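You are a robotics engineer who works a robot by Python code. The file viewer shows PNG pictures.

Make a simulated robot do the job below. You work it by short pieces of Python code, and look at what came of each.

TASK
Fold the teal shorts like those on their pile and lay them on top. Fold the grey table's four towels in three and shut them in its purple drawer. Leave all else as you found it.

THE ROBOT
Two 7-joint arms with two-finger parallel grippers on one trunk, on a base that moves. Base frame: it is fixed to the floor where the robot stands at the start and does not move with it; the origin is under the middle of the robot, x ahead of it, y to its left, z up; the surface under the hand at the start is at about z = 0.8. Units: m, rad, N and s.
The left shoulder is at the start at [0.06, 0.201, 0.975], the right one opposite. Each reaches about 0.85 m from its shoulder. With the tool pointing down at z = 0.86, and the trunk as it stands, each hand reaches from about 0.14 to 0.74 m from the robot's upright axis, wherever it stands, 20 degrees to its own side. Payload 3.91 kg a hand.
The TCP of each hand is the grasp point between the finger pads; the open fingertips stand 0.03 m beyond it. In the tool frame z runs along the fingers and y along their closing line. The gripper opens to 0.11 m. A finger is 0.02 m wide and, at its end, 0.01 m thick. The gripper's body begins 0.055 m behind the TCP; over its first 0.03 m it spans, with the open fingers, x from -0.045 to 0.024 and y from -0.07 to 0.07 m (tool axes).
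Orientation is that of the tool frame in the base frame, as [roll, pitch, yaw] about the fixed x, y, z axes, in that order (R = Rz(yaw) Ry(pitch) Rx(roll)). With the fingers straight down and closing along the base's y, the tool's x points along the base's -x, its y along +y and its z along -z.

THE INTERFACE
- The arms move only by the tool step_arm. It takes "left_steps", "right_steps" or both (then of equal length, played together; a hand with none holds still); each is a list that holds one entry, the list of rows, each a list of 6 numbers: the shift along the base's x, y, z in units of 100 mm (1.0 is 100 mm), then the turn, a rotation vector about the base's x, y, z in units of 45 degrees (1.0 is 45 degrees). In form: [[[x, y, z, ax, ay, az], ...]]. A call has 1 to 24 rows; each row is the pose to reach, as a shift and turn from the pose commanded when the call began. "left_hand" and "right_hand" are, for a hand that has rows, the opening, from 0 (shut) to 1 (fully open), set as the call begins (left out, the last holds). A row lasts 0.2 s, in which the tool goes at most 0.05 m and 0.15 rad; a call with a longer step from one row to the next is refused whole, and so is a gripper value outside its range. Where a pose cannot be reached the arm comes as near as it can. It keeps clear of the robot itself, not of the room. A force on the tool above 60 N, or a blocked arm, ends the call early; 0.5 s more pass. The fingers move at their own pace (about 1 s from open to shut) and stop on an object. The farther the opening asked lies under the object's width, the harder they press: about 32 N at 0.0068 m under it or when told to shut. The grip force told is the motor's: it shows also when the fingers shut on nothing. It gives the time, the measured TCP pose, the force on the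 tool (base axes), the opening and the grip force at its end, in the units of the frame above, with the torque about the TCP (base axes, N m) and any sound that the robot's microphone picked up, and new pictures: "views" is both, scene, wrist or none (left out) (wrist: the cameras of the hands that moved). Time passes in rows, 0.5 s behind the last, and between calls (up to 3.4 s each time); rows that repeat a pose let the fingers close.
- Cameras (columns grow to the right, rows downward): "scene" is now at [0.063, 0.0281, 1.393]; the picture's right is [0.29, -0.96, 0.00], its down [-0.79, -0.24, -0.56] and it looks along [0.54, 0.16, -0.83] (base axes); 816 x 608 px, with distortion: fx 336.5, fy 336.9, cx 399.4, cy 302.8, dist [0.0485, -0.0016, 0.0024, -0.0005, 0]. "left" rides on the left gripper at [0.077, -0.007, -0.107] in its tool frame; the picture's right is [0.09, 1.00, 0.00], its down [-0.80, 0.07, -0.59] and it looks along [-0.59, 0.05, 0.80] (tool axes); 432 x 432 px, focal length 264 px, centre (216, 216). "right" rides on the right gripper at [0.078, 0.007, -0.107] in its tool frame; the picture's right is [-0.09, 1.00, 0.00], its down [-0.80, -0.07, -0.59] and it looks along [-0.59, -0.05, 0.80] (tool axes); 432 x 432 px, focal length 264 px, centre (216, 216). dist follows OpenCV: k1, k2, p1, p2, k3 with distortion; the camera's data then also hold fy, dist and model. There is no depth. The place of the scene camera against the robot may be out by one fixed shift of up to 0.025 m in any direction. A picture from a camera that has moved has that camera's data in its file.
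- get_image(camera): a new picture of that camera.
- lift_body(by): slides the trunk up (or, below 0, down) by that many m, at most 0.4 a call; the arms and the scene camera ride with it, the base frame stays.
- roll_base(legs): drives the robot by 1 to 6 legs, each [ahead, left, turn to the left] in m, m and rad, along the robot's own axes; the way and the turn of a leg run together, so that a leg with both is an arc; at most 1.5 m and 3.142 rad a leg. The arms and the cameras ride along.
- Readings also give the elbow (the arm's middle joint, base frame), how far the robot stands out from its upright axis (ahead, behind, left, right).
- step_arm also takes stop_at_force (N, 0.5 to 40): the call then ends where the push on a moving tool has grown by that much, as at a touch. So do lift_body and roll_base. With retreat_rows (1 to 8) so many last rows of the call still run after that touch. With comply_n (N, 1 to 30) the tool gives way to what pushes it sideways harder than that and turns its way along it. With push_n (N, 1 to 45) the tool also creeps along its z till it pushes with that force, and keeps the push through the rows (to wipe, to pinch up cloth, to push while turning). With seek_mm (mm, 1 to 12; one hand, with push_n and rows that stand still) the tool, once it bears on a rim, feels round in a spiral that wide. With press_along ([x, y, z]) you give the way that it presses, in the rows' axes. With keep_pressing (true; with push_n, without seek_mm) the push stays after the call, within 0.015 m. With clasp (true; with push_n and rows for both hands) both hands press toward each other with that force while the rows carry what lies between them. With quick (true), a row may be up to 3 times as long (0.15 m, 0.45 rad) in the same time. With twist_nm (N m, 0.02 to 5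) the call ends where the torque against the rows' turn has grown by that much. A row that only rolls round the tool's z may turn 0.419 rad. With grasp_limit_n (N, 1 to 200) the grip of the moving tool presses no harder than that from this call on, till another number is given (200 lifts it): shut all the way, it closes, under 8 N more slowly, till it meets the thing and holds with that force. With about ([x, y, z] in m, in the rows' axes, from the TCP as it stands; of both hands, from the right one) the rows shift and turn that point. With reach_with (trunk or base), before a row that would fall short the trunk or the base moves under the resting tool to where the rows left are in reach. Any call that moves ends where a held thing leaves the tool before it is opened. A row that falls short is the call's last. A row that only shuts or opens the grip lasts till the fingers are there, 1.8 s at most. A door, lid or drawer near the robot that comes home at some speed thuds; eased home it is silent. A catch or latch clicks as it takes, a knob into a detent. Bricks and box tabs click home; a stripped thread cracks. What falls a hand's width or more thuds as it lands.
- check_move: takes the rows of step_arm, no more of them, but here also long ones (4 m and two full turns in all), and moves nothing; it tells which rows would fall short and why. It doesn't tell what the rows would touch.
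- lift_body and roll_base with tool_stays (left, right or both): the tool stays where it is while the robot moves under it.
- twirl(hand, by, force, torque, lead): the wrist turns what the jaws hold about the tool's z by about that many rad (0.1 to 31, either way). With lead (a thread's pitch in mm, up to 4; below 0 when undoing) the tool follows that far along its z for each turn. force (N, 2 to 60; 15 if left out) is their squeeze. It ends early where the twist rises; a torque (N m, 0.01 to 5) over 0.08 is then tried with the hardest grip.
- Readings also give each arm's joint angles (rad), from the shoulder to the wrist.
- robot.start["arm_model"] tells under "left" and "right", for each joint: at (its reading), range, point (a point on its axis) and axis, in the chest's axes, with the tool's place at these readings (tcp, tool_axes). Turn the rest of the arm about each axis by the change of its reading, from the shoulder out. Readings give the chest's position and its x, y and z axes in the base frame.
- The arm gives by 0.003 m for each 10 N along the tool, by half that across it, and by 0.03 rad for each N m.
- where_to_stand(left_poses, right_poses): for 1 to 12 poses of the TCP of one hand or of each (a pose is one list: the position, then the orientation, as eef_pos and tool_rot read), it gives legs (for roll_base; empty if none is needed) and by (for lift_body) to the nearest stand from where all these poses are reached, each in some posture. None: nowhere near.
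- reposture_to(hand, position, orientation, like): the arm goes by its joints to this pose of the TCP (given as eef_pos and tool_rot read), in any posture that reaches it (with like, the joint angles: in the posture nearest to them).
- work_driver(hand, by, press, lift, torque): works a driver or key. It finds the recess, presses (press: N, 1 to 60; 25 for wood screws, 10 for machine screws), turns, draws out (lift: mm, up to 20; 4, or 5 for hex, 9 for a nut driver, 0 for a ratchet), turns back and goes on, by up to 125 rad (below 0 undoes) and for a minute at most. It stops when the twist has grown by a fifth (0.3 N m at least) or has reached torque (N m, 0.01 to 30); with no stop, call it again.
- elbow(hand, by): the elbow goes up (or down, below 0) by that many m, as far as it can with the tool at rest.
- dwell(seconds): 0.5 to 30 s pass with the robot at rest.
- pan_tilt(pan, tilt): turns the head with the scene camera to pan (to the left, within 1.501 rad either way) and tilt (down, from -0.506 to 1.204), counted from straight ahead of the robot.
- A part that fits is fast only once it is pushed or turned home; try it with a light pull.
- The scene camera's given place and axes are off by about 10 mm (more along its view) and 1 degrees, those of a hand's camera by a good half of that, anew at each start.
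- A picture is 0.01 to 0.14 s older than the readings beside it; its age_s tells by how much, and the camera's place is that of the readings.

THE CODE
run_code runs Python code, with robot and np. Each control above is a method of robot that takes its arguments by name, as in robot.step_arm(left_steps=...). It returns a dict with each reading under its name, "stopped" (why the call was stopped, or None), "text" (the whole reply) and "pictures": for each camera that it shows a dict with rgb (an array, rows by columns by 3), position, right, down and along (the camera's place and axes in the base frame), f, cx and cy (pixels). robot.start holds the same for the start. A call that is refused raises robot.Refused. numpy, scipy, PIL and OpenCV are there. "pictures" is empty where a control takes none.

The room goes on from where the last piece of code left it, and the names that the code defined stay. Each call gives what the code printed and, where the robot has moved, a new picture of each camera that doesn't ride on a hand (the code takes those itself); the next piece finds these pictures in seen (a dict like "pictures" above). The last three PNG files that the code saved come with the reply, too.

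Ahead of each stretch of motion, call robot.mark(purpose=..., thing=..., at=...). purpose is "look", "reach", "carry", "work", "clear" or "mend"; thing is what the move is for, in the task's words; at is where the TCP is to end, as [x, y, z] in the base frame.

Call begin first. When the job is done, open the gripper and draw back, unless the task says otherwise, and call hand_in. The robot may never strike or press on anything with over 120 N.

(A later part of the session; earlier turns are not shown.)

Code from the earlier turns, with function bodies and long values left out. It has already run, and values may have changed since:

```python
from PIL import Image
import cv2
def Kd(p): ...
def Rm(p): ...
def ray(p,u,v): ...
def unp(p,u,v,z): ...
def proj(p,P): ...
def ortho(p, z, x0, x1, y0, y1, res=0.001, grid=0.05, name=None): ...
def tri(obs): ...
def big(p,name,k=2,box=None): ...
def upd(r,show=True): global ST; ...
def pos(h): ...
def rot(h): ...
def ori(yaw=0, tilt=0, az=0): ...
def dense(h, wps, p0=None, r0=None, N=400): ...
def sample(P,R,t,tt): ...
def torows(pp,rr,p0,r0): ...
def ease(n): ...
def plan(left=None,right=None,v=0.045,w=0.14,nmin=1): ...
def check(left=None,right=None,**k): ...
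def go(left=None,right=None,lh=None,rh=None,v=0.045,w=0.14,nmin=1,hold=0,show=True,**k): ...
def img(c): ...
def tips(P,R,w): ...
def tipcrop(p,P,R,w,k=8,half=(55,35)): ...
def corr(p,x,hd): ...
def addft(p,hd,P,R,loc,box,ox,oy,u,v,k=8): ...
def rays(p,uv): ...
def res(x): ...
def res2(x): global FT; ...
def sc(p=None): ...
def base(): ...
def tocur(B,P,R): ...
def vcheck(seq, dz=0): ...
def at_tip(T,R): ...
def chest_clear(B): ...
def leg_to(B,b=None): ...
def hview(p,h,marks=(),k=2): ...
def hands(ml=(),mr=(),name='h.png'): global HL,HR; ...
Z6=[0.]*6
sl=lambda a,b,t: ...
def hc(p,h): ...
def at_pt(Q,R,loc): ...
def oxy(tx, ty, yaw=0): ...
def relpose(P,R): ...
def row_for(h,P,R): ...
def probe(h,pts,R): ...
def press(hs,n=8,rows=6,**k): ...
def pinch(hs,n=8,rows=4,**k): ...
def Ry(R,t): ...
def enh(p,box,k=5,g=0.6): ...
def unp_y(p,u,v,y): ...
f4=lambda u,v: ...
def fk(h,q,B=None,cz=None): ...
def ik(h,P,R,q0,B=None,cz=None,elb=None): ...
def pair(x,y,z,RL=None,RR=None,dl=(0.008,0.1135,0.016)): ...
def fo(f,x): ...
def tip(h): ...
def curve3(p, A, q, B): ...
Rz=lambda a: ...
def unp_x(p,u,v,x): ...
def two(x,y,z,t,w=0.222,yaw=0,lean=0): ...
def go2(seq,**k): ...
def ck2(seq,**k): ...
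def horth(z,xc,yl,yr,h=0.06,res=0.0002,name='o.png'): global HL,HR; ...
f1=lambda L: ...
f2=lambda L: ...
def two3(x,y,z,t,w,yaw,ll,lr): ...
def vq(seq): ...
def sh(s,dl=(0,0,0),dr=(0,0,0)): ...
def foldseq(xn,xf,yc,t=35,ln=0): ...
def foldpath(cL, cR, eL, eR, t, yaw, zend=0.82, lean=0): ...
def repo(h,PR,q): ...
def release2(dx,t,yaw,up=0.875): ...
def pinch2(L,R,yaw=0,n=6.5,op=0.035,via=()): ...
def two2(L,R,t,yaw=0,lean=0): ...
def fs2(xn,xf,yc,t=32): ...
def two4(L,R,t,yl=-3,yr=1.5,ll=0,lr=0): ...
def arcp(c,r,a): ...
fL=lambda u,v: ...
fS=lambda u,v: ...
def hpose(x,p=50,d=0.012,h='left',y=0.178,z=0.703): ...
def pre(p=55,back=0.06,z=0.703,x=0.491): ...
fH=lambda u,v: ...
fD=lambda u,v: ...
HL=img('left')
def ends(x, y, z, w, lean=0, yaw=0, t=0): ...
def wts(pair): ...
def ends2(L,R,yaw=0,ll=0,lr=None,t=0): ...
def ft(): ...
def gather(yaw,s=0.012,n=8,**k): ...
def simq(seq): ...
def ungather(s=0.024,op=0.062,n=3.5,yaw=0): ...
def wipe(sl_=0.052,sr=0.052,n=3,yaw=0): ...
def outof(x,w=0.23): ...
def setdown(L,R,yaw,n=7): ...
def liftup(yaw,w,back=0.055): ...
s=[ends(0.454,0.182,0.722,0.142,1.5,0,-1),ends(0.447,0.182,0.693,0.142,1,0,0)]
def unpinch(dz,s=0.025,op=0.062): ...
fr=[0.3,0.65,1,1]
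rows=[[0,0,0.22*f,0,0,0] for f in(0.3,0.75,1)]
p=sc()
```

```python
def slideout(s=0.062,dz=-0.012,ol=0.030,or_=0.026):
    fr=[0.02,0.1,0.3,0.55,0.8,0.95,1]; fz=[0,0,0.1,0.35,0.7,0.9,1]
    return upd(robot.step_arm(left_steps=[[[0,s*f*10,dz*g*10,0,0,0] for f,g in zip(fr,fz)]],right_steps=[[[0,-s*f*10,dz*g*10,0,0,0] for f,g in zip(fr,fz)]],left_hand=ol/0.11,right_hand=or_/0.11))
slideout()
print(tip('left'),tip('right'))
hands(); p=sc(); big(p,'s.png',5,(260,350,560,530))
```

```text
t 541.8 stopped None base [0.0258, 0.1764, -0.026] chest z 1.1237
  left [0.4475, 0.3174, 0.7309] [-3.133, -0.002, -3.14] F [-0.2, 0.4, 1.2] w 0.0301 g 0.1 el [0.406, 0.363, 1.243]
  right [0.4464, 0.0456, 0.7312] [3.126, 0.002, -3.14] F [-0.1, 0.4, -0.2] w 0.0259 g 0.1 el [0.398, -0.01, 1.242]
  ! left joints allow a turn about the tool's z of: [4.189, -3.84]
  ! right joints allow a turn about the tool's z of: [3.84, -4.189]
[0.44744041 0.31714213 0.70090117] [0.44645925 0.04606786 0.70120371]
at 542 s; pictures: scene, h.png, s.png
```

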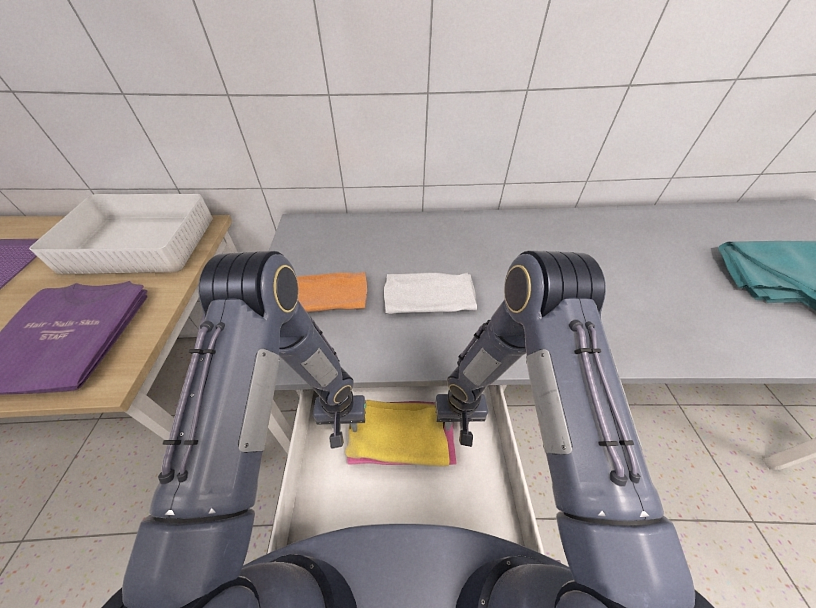

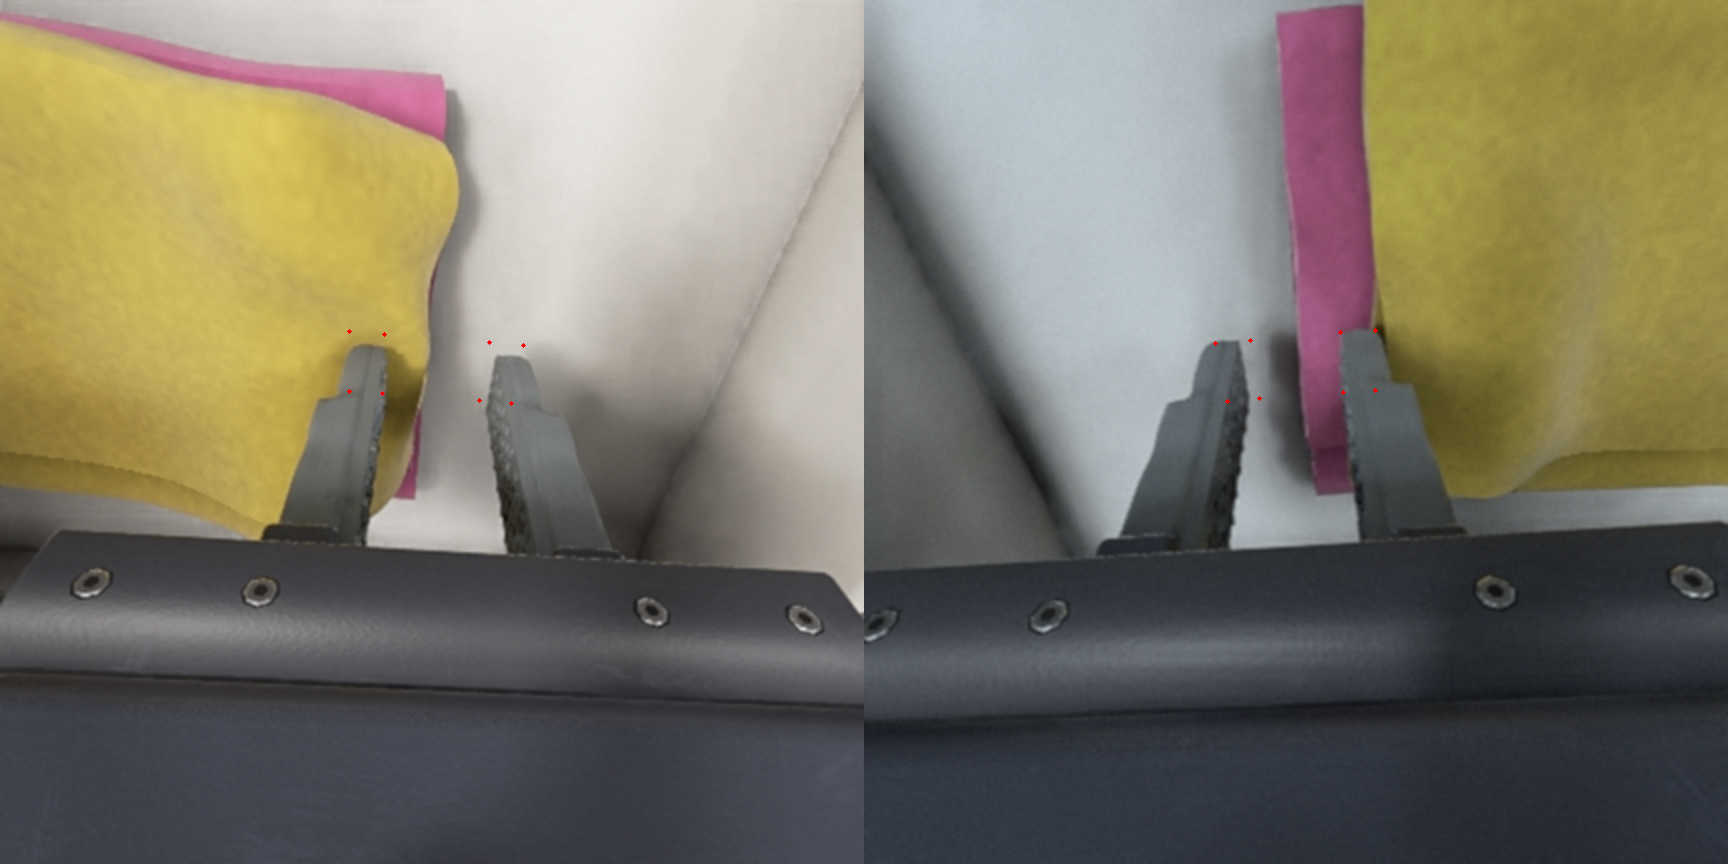

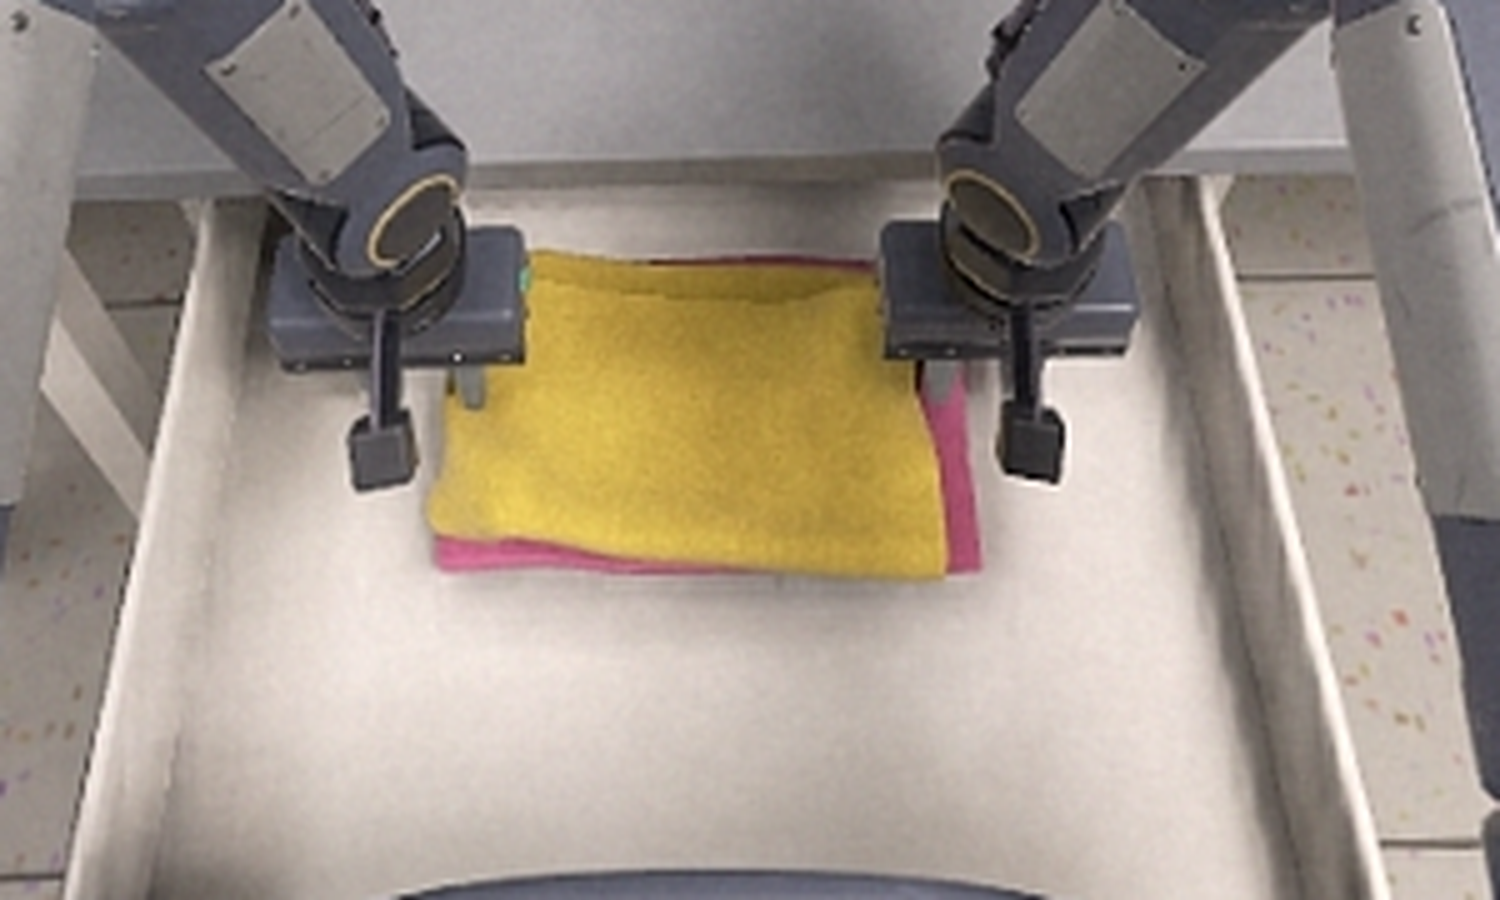

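```python
robot.mark(purpose='clear',thing='yellow towel',at=[0.44,0.35,0.75])
s=[ends2([0.447,0.340,0.699],[0.446,0.032,0.703],0,0.5),ends2([0.445,0.352,0.722],[0.445,0.015,0.724],0,0)]
go2(s,v=0.018)
hands(); p=sc(); ortho(p,0.69,0.3,0.6,-0.05,0.4,0.0004,0.05,'c.png');
```

```text
t 542.9 stopped None base [0.0258, 0.1764, -0.026] chest z 1.1237
  left [0.4442, 0.3522, 0.752] [-3.14, 0.005, -3.142] F [-0.4, 1.3, 0.8] w 0.0301 g 0.0 el [0.398, 0.391, 1.265]
  right [0.4452, 0.0157, 0.7536] [-3.14, 0.0, 3.136] F [-0.2, 0.1, -0.1] w 0.0259 g 0.0 el [0.389, -0.034, 1.263]
  ! left joints allow a turn about the tool's z of: [4.189, -4.014]
  ! right joints allow a turn about the tool's z of: [4.014, -4.189]
at 543 s; pictures: scene, h.png, c.png
```

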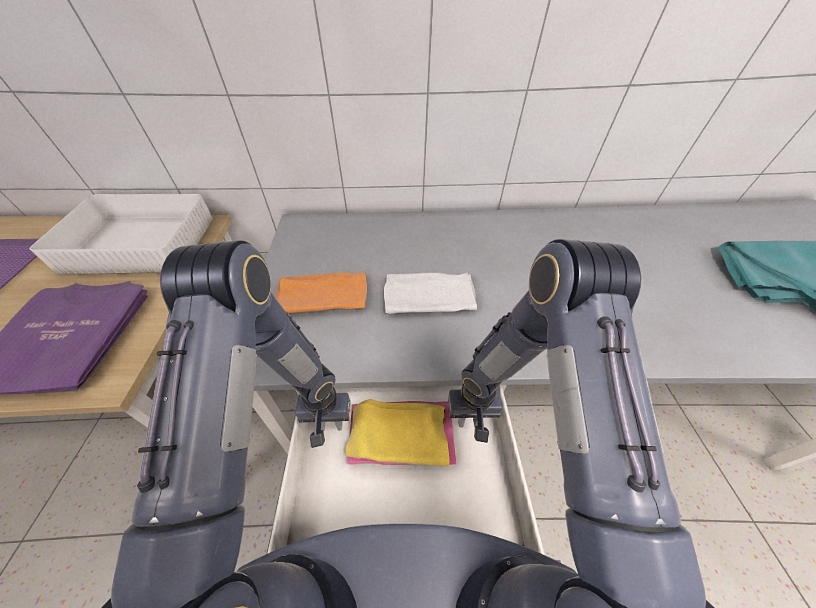

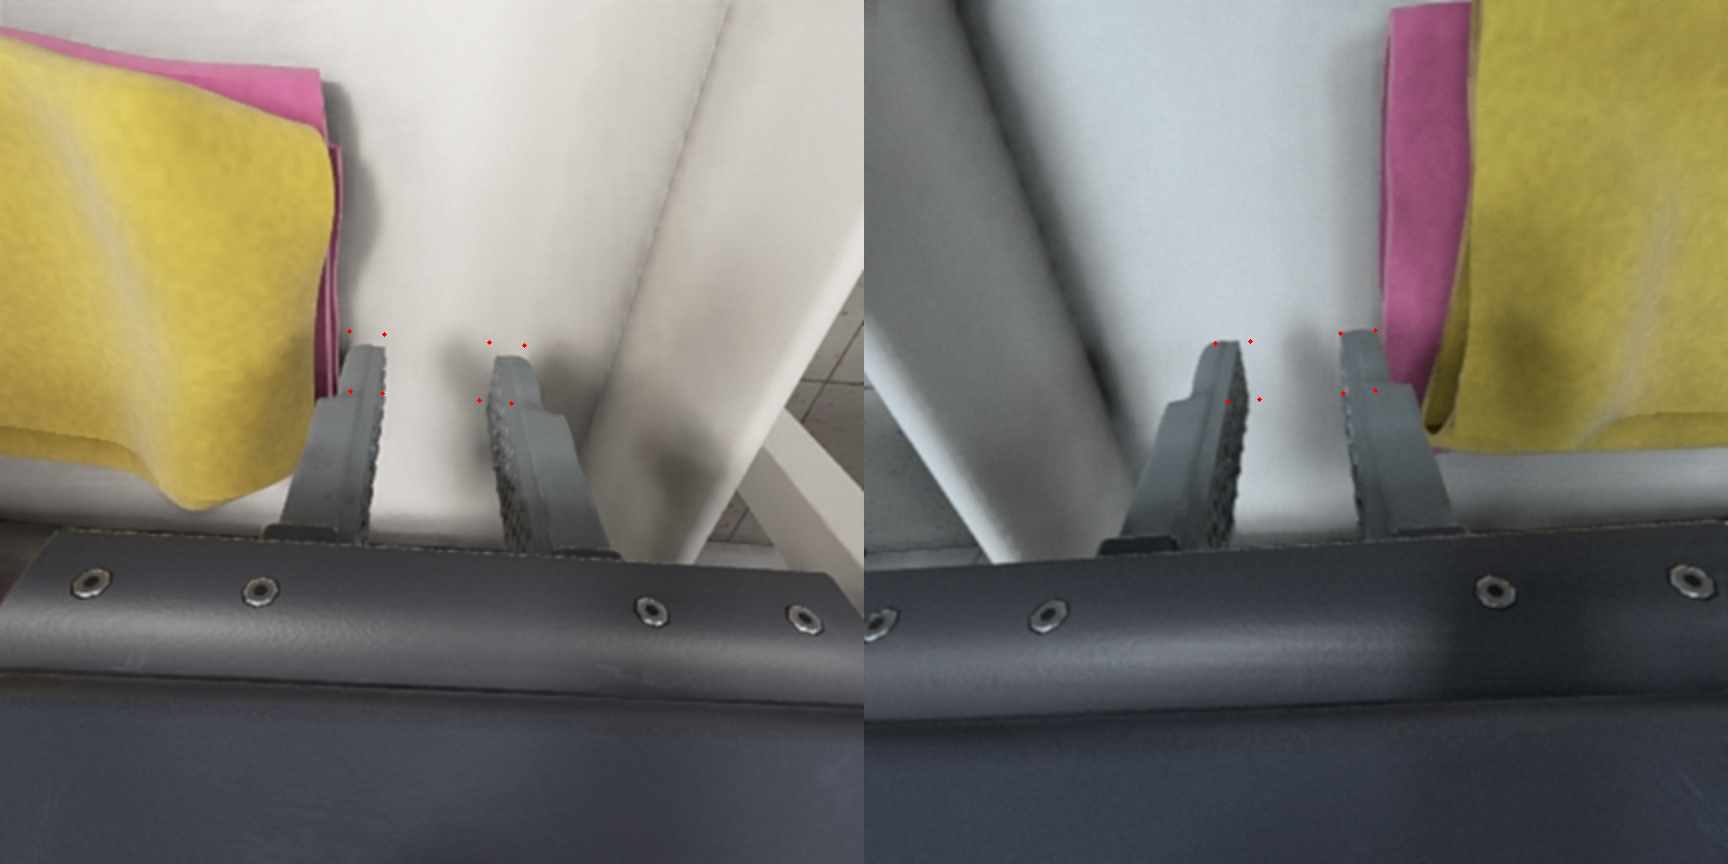

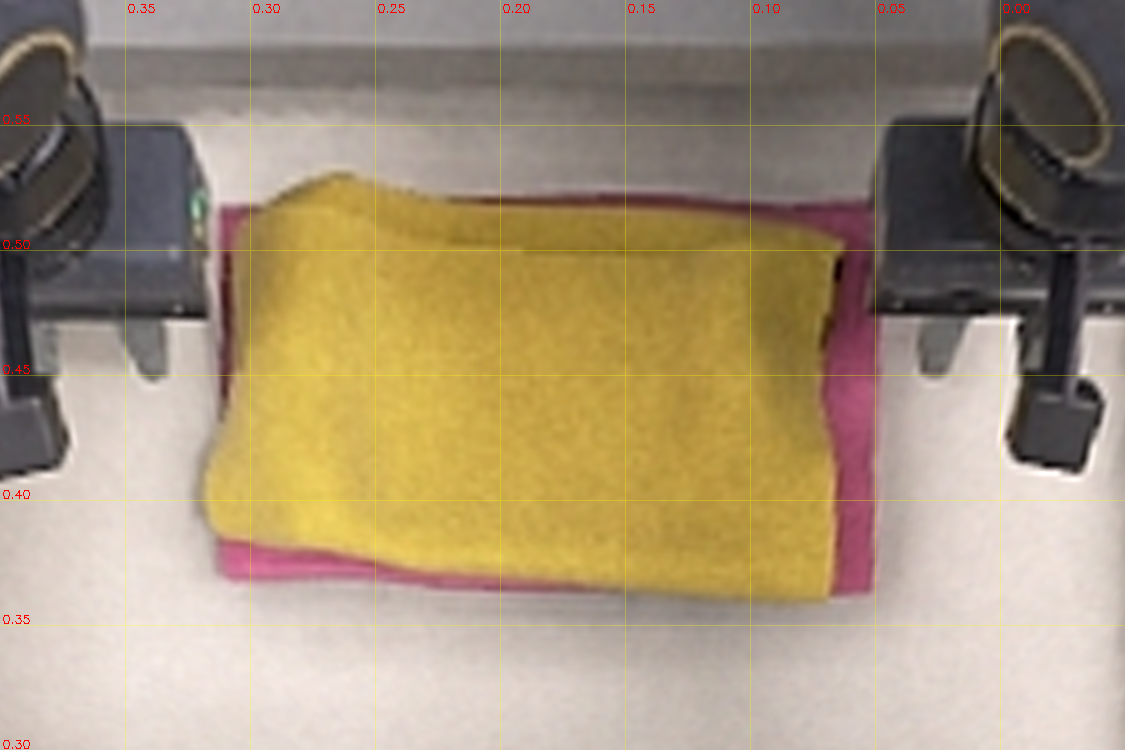

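```python
robot.mark(purpose='mend',thing='yellow towel',at=[0.447,0.28,0.765])
YA=hc(HL,'left')
go([at_tip([0.445,0.335,0.736],ori(0)),at_tip([0.447,0.282,0.738],ori(0))],lh=0.056/0.11,v=0.03)
HL=img('left'); YB=hc(HL,'left')
from scipy.ndimage import gaussian_filter as gf, uniform_filter as uf
def sweep(pa,pb,x0,x1,y0,y1,zs,res=0.0007,win=21):
    S=[]
    for z in zs:
        a,b=[ortho(p,z,x0,x1,y0,y1,res,0).astype(np.float32).mean(2) for p in(pa,pb)]
        a=gf(a,0.8)-gf(a,4); b=gf(b,0.8)-gf(b,4)
        S.append(uf(a*b,win)/np.sqrt(uf(a*a,win)*uf(b*b,win)+1e-6))
    S=np.array(S); return np.array(zs)[S.argmax(0)],S.max(0),S
zs=np.arange(0.66,0.74,0.001)
Zm,Sm,S=sweep(YA,YB,0.36,0.54,0.17,0.33,zs)
import matplotlib
```

```text
t 543.9 stopped None base [0.0258, 0.1764, -0.026] chest z 1.1235
  left [0.447, 0.2816, 0.7683] [3.14, -0.005, -3.142] F [0.3, 1.0, 0.9] w 0.0563 g 0.1 el [0.392, 0.349, 1.274]
  right [0.4454, 0.0154, 0.7533] [-3.14, 0.0, 3.136] F [-0.1, 0.2, -0.3] w 0.0259 g 0.1 el [0.389, -0.034, 1.263]
  ! left joints allow a turn about the tool's z of: [4.363, -3.665]
Traceback (most recent call last):
  File "code194", line 15, in <module>
    import matplotlib
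ModuleNotFoundError: No module named 'matplotlib'
at 544 s; pictures: scene
```

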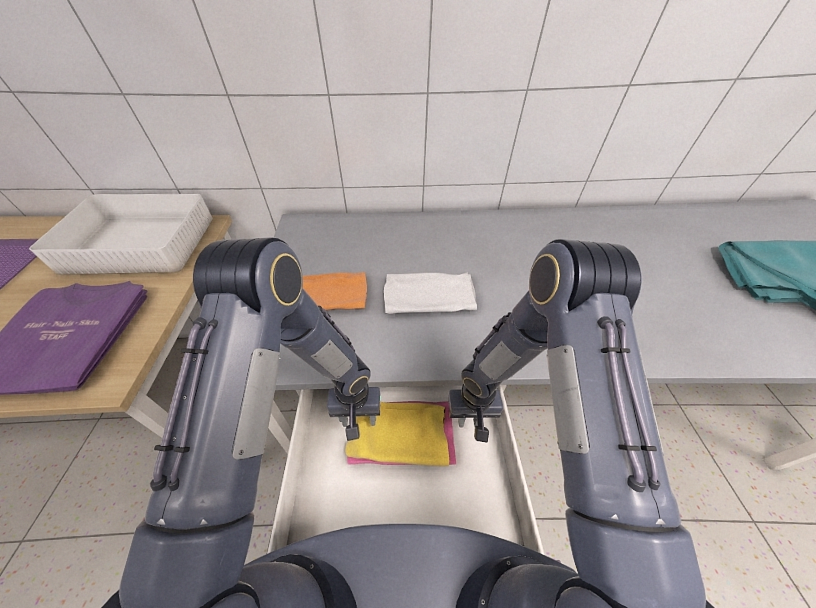

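```python
def showz(Zm,Sm,p,x0,x1,y0,y1,zlo,zhi,res=0.0007,k=3,name='c.png',th=0.5):
    c=cv2.applyColorMap(np.clip((Zm-zlo)/(zhi-zlo)*255,0,255).astype(np.uint8),cv2.COLORMAP_JET)[:,:,::-1].copy(); c[Sm<th]=0
    c=cv2.resize(c,None,fx=k,fy=k,interpolation=cv2.INTER_NEAREST)
    o=ortho(p,(zlo+zhi)/2,x0,x1,y0,y1,res/k,0.02); o=cv2.resize(o,(c.shape[1],c.shape[0]))
    Image.fromarray(np.hstack([c,o])).save(name)
showz(Zm,Sm,YB,0.36,0.54,0.17,0.33,0.67,0.73)
ys=np.arange(0.33,0.17,-0.0007); xs=np.arange(0.54,0.36,-0.0007)
for x in(0.40,0.42,0.44,0.46,0.48,0.50):
    i=np.abs(xs-x).argmin()
    print(x,' '.join('%s'%('%3d'%round((Zm[i,j]-0.66)*1000) if Sm[i,j]>0.5 else '  .') for j in [np.abs(ys-y).argmin() for y in np.arange(0.32,0.175,-0.01)]))
print('    ',' '.join('%3d'%round(y*1000) for y in np.arange(0.32,0.175,-0.01)))
Image.fromarray(hview(HL,'left')).save('h.png')
```

```text
0.4   .  17   .   .  55  54  11   .   .   .   .   .   .   .   .
0.42   .  25   .  51  55  53   .   .  31  28   .   .   .   .   .
0.44   0  21  23  50  54  53   .   .  31  28  26   .   .   .   .
0.46   .  21  21  49  54   .   .   .   .   .  27   .   .   .   .
0.48  32   .   .   .   .   .   .   .   .   .   .  27   .   .   .
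0.5   .   .  26  43  49   .   .  38   .   .   .   .  31   .   .
     320 310 300 290 280 270 260 250 240 230 220 210 200 190 180
at 544 s; pictures: c.png, h.png
```

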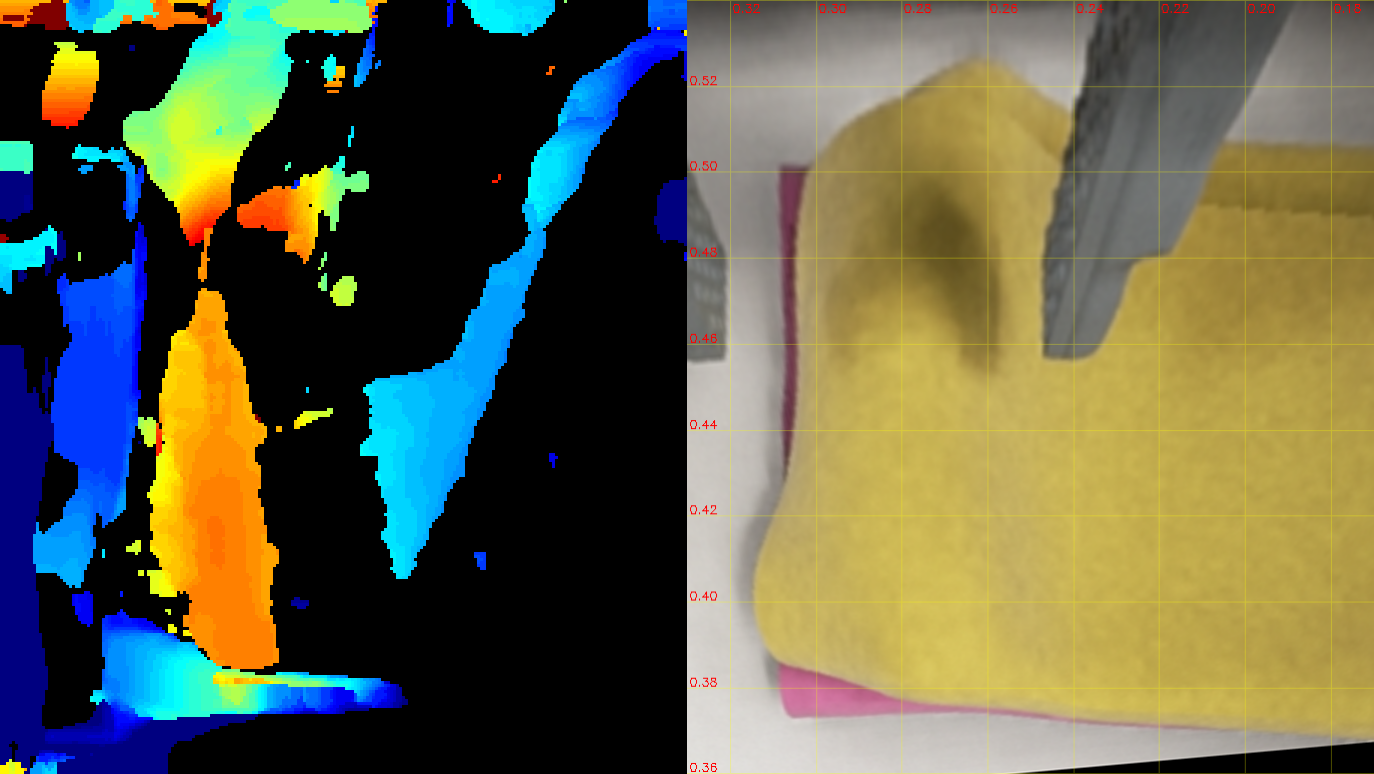

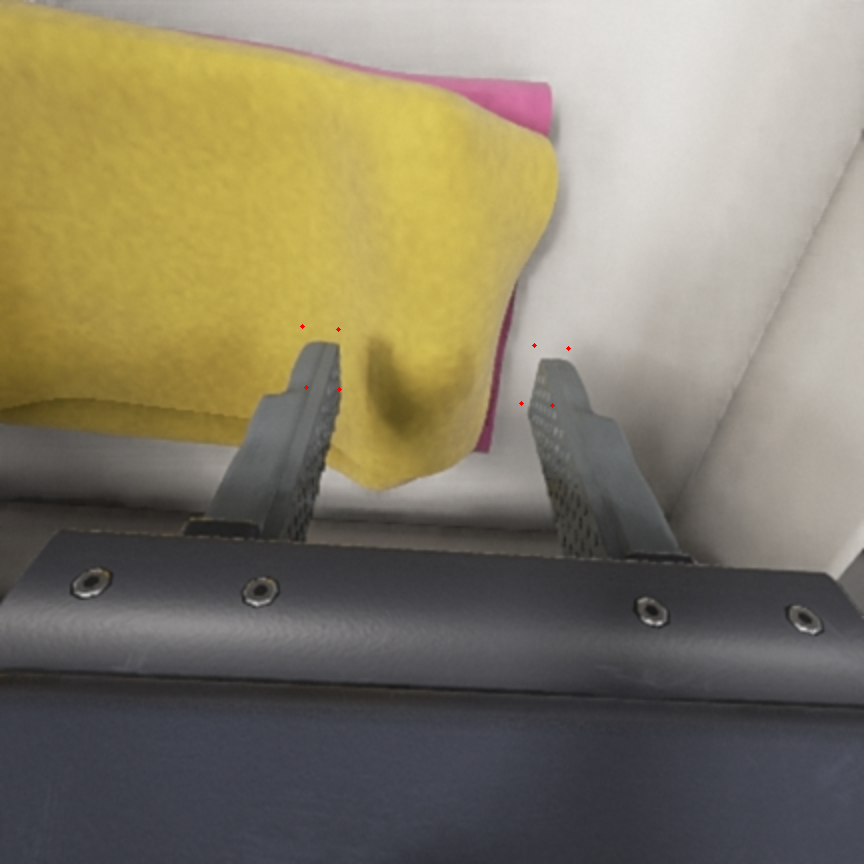

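```python
go([at_tip([0.447,0.280,0.697],oxy(0,-1,0))],v=0.025,show=False)
upd(robot.step_arm(left_steps=[[[0,-0.19*f,0,0,0,0] for f in(0.3,0.65,1,1)]],left_hand=0))
HL=img('left'); a=hview(HL,'left')
F0=ft()
go([at_tip([0.447,0.259,0.686],oxy(0,-1,0))],v=0.008,show=False)
press(['left'],5,4); d=ft()['left']-F0['left']; print(np.round(d,2),tip('left'))
HL=img('left'); Image.fromarray(np.hstack([a,hview(HL,'left')])).save('h.png')
```

```text
t 547.3 stopped None base [0.0258, 0.1764, -0.026] chest z 1.1235
  left [0.447, 0.2612, 0.7272] [-3.121, 0.002, -3.14] F [0.1, 0.8, 0.6] w 0.0118 g 30.0 el [0.404, 0.324, 1.237]
  right [0.4453, 0.0154, 0.7535] [-3.14, 0.0, 3.136] F [-0.2, 0.3, -0.2] w 0.0259 g 0.1 el [0.389, -0.034, 1.263]
  ! left joints allow a turn about the tool's z of: [4.363, -3.665]
t 549.1 stopped None base [0.0258, 0.1764, -0.026] chest z 1.1235
  left [0.4473, 0.2604, 0.7184] [-3.124, 0.0, -3.14] F [0.2, 2.4, 5.7] w 0.0115 g 30.0 el [0.406, 0.32, 1.229]
  right [0.4453, 0.0155, 0.7535] [-3.14, 0.0, 3.136] F [-0.1, 0.3, -0.2] w 0.0259 g 0.0 el [0.389, -0.034, 1.263]
  ! left joints allow a turn about the tool's z of: [4.363, -3.665]
[0.1  1.6  5.1  0.04 0.01 0.  ] [0.44730084 0.25987225 0.68840464]
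at 549 s; pictures: scene, h.png
```

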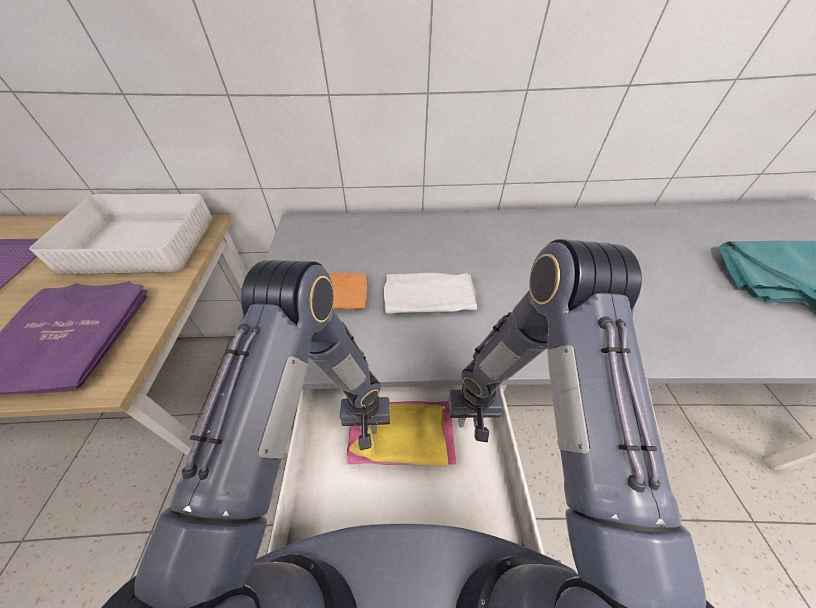

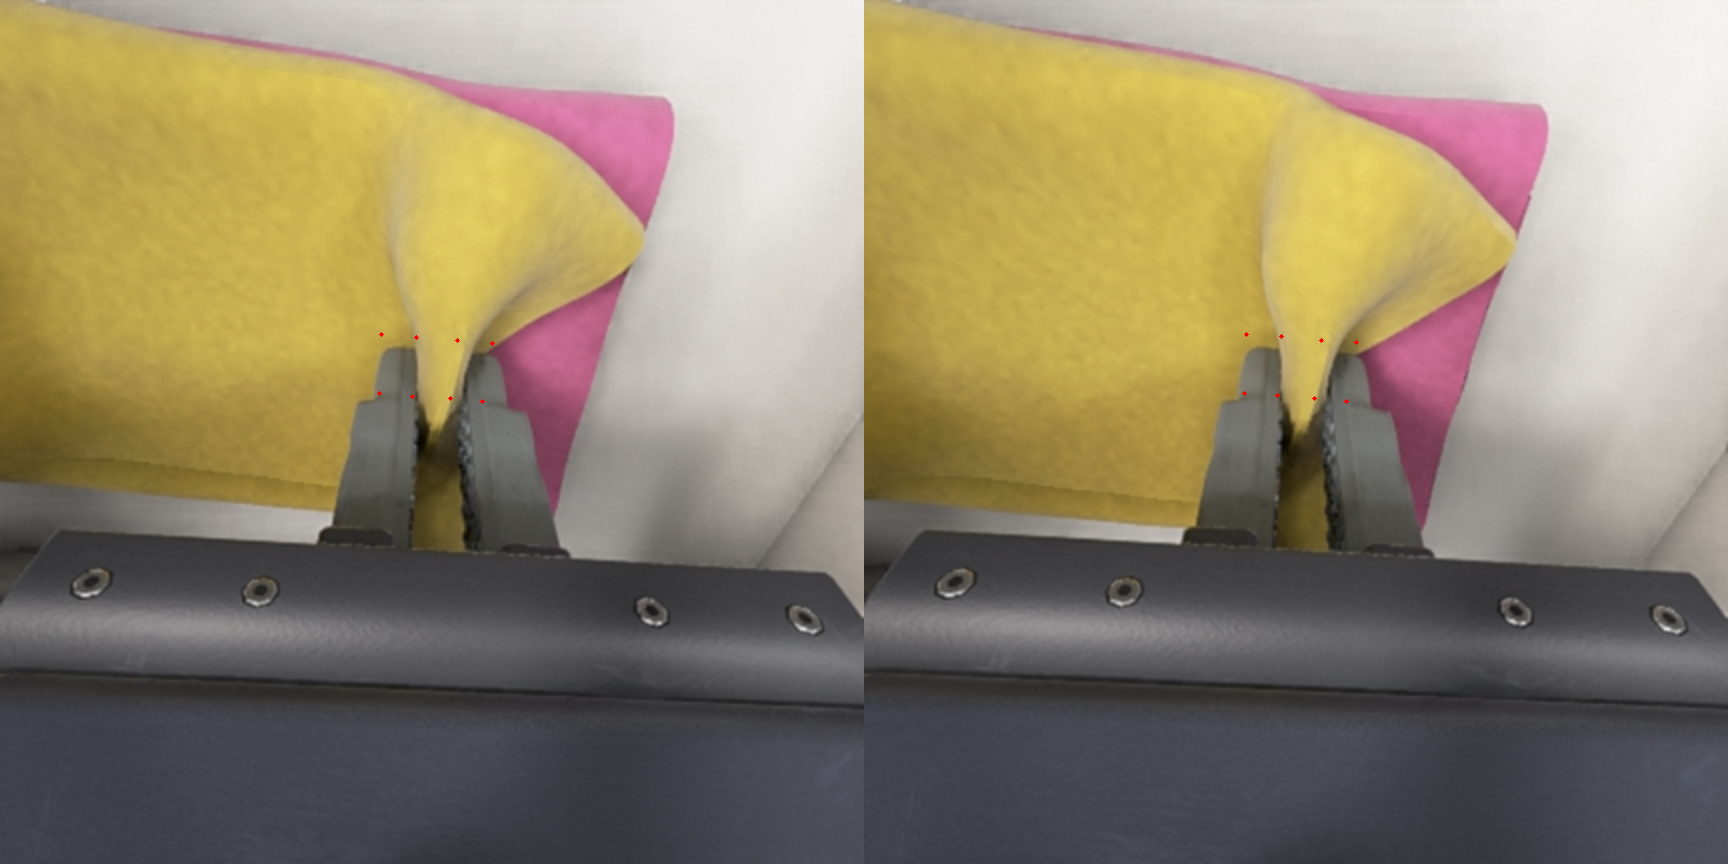

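```python
go([at_tip([0.447,0.258,0.703],oxy(0,-3,0))],[at_tip([0.446,0.06,0.722],ori(0)),at_tip([0.446,0.105,0.694],oxy(0,1,0))],v=0.03,show=False)
press(['right'],8,5,keep_pressing=True)
upd(robot.step_arm(left_steps=[[Z6]*2],grasp_limit_n=2.5))
hands()
```

```text
t 552.2 stopped None base [0.0258, 0.1764, -0.026] chest z 1.1245
  left [0.4472, 0.2593, 0.7313] [-3.096, 0.005, -3.14] F [0.3, 0.5, 0.6] w 0.0115 g 30.1 el [0.4041, 0.33, 1.241]
  right [0.4459, 0.1046, 0.7154] [3.126, 0.004, -3.14] F [-0.9, 1.0, 3.1] w 0.0259 g 0.5 el [0.399, 0.038, 1.224]
  ! right joints allow a turn about the tool's z of: [3.665, -4.363]
t 553.1 stopped None base [0.0258, 0.1764, -0.026] chest z 1.1245
  left [0.4468, 0.2594, 0.7315] [-3.087, 0.004, 3.14] F [-0.1, 0.7, 0.9] w 0.0154 g 4.9 el [0.405, 0.334, 1.24]
  right [0.4456, 0.1048, 0.7134] [3.124, 0.005, -3.14] F [-1.2, 1.2, 4.6] w 0.0259 g 0.1 el [0.4, 0.039, 1.222]
  ! left joints allow a turn about the tool's z of: [4.363, -3.84]
at 553 s; pictures: scene, h.png
```

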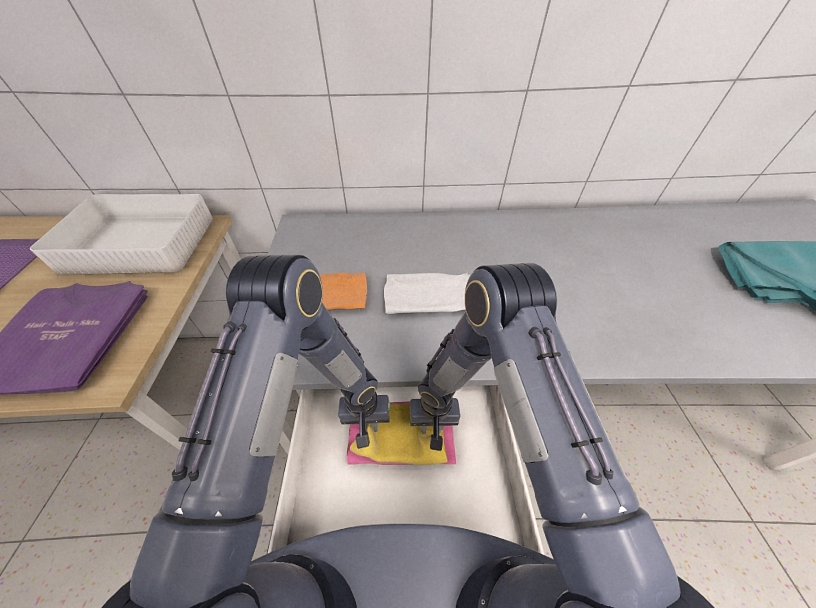

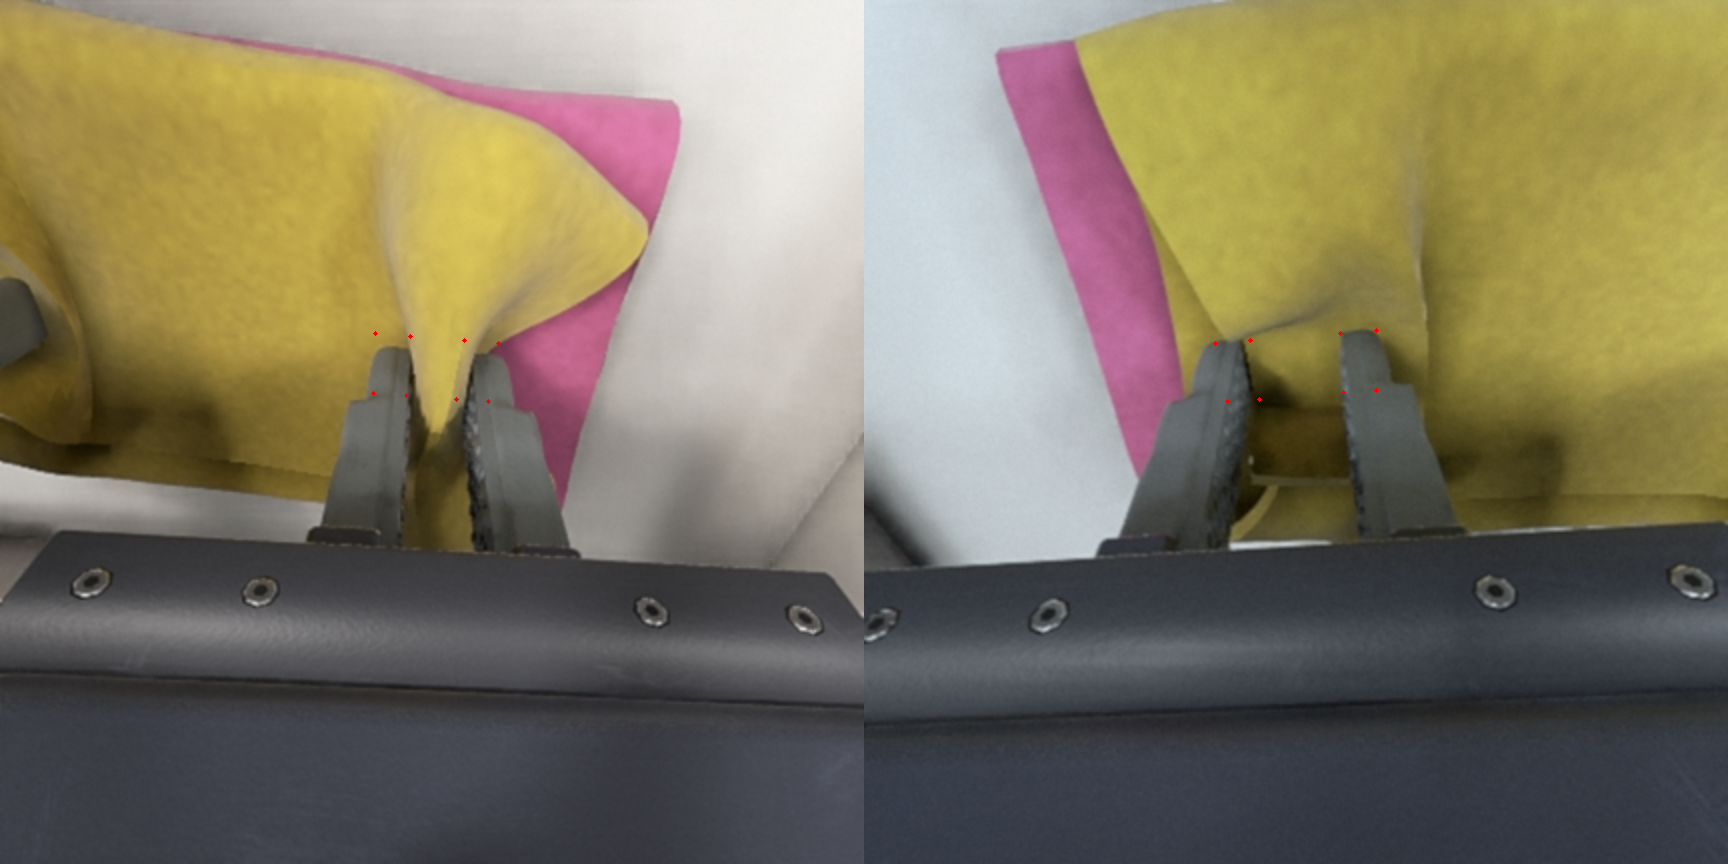

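```python
fr=[0,0.1,0.3,0.55,0.8,1]
upd(robot.step_arm(left_steps=[[[0,0.04,0,0,0,0]]]),False)
r=upd(robot.step_arm(right_steps=[[[0,-0.27*f,0,0,0,0] for f in fr]],push_n=3,press_along=[0,0,-1]))
print(tip('left'),tip('right'))
hands(); p=sc(); big(p,'s.png',5,(260,350,560,530))
```

```text
t 556.2 stopped None base [0.0258, 0.1764, -0.026] chest z 1.1244
  left [0.4465, 0.2632, 0.731] [-3.086, 0.003, 3.14] F [0.0, 0.2, 0.6] w 0.016 g 4.6 el [0.405, 0.337, 1.24]
  right [0.4459, 0.0775, 0.7117] [3.124, 0.004, -3.14] F [-0.5, 1.4, 1.5] w 0.0262 g 0.2 el [0.402, 0.02, 1.223]
  ! right joints allow a turn about the tool's z of: [3.84, -4.363]
[0.44658721 0.26153294 0.70104648] [0.44601914 0.07802794 0.68170488]
at 556 s; pictures: scene, h.png, s.png
```

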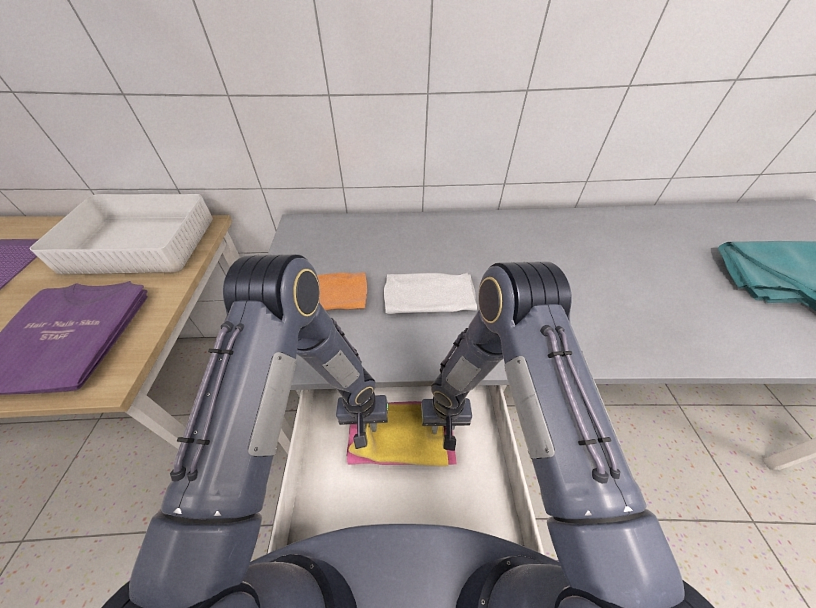

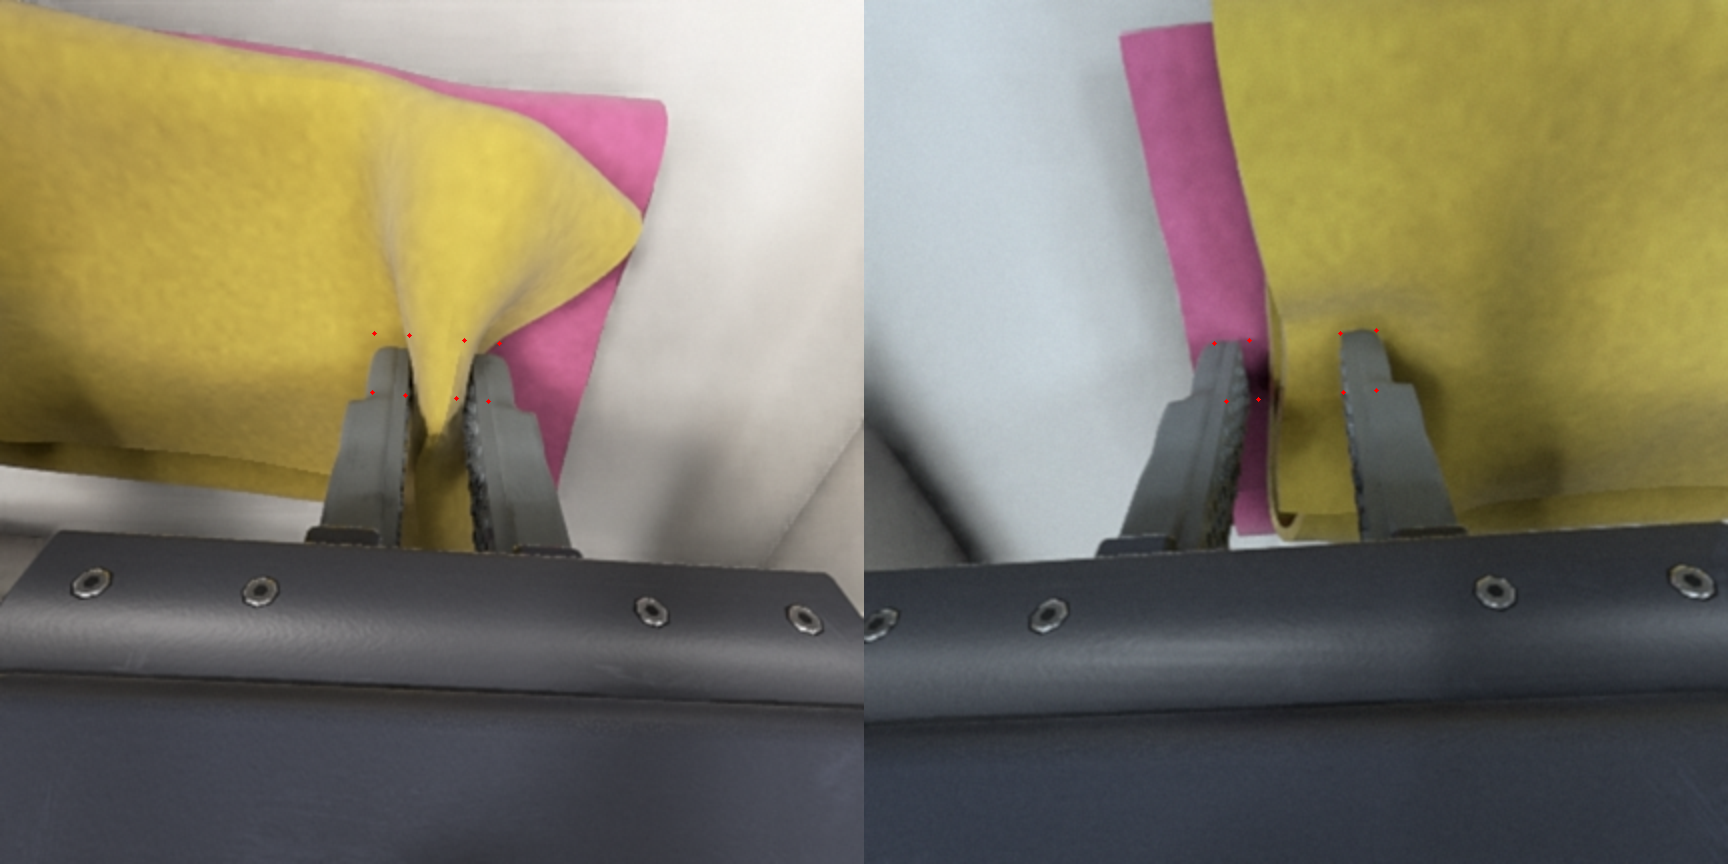

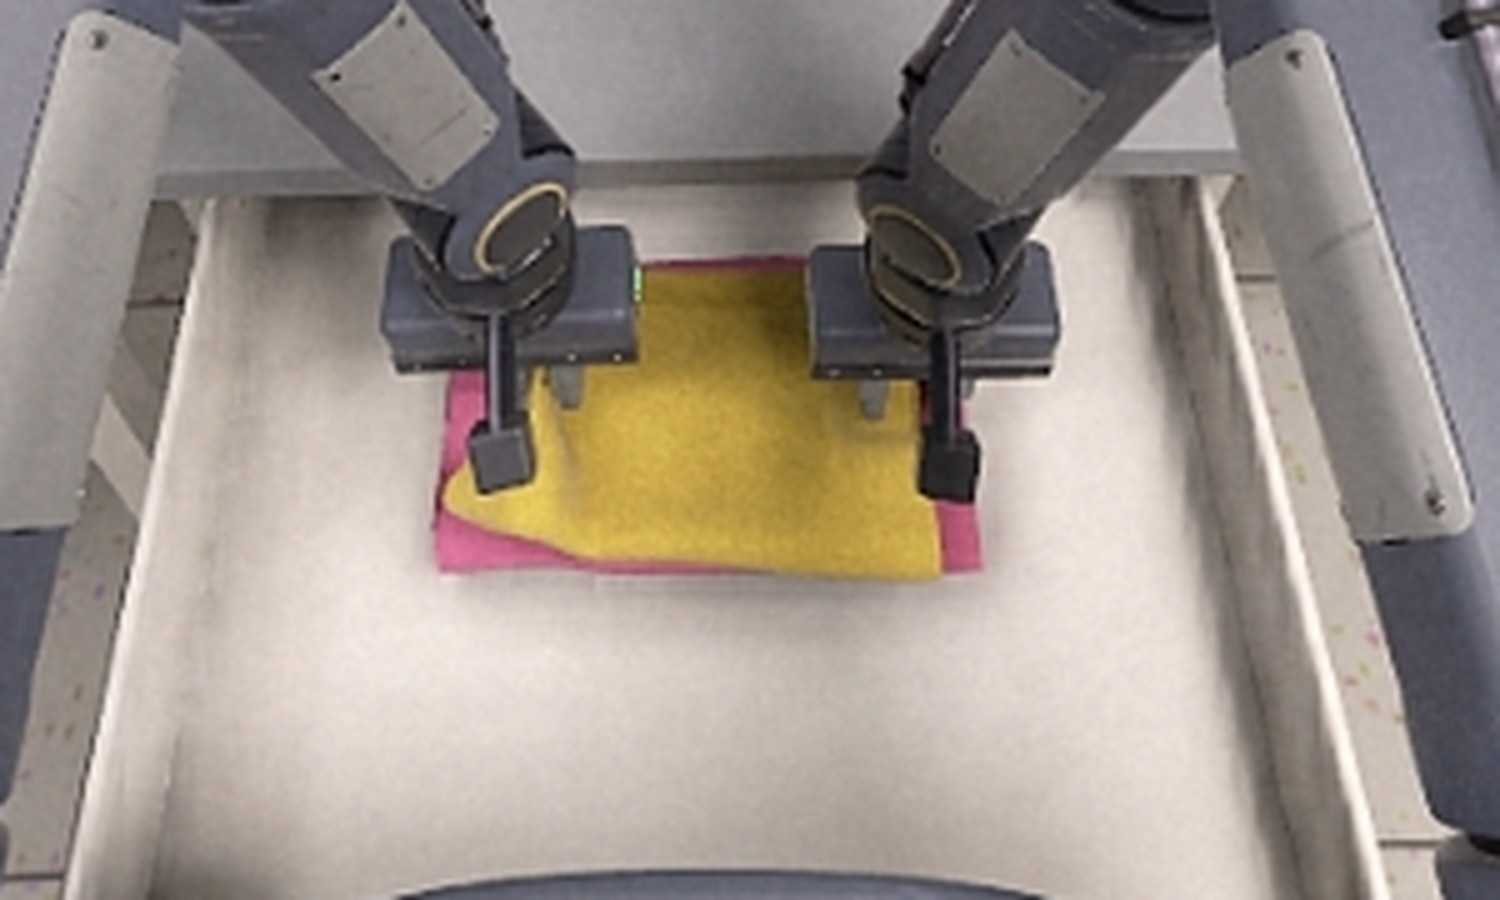

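```python
press(['right'],10,4,keep_pressing=True)
r=upd(robot.step_arm(left_steps=[[[0,0.05*i,0,0,0,0] for i in range(1,7)]],stop_at_force=9))
print(tip('left'),tip('right'))
hands(); p=sc(); big(p,'s.png',5,(260,350,560,530))
```

```text
t 557.4 stopped None base [0.0258, 0.1764, -0.026] chest z 1.1245
  left [0.4464, 0.2631, 0.7308] [-3.086, 0.003, 3.14] F [0.0, -0.4, 0.5] w 0.016 g 4.4 el [0.405, 0.337, 1.24]
  right [0.4457, 0.078, 0.7067] [3.124, 0.005, -3.14] F [-1.4, 0.5, 5.3] w 0.0259 g 0.0 el [0.404, 0.022, 1.218]
  ! right joints allow a turn about the tool's z of: [3.84, -4.363]
t 559.2 stopped None base [0.0258, 0.1764, -0.026] chest z 1.1245
  left [0.4465, 0.2902, 0.7318] [-3.08, 0.005, 3.134] F [0.2, -7.1, 0.1] w 0.0202 g 5.1 el [0.407, 0.36, 1.242]
  right [0.4468, 0.0807, 0.7038] [3.114, 0.009, -3.14] F [-0.2, 5.2, 7.5] w 0.0266 g 2.3 el [0.405, 0.022, 1.215]
  ! left joints allow a turn about the tool's z of: [4.363, -3.84]
[0.44663569 0.2883523  0.70185726] [0.44706858 0.0815281  0.67381263]
at 559 s; pictures: scene, h.png, s.png
```

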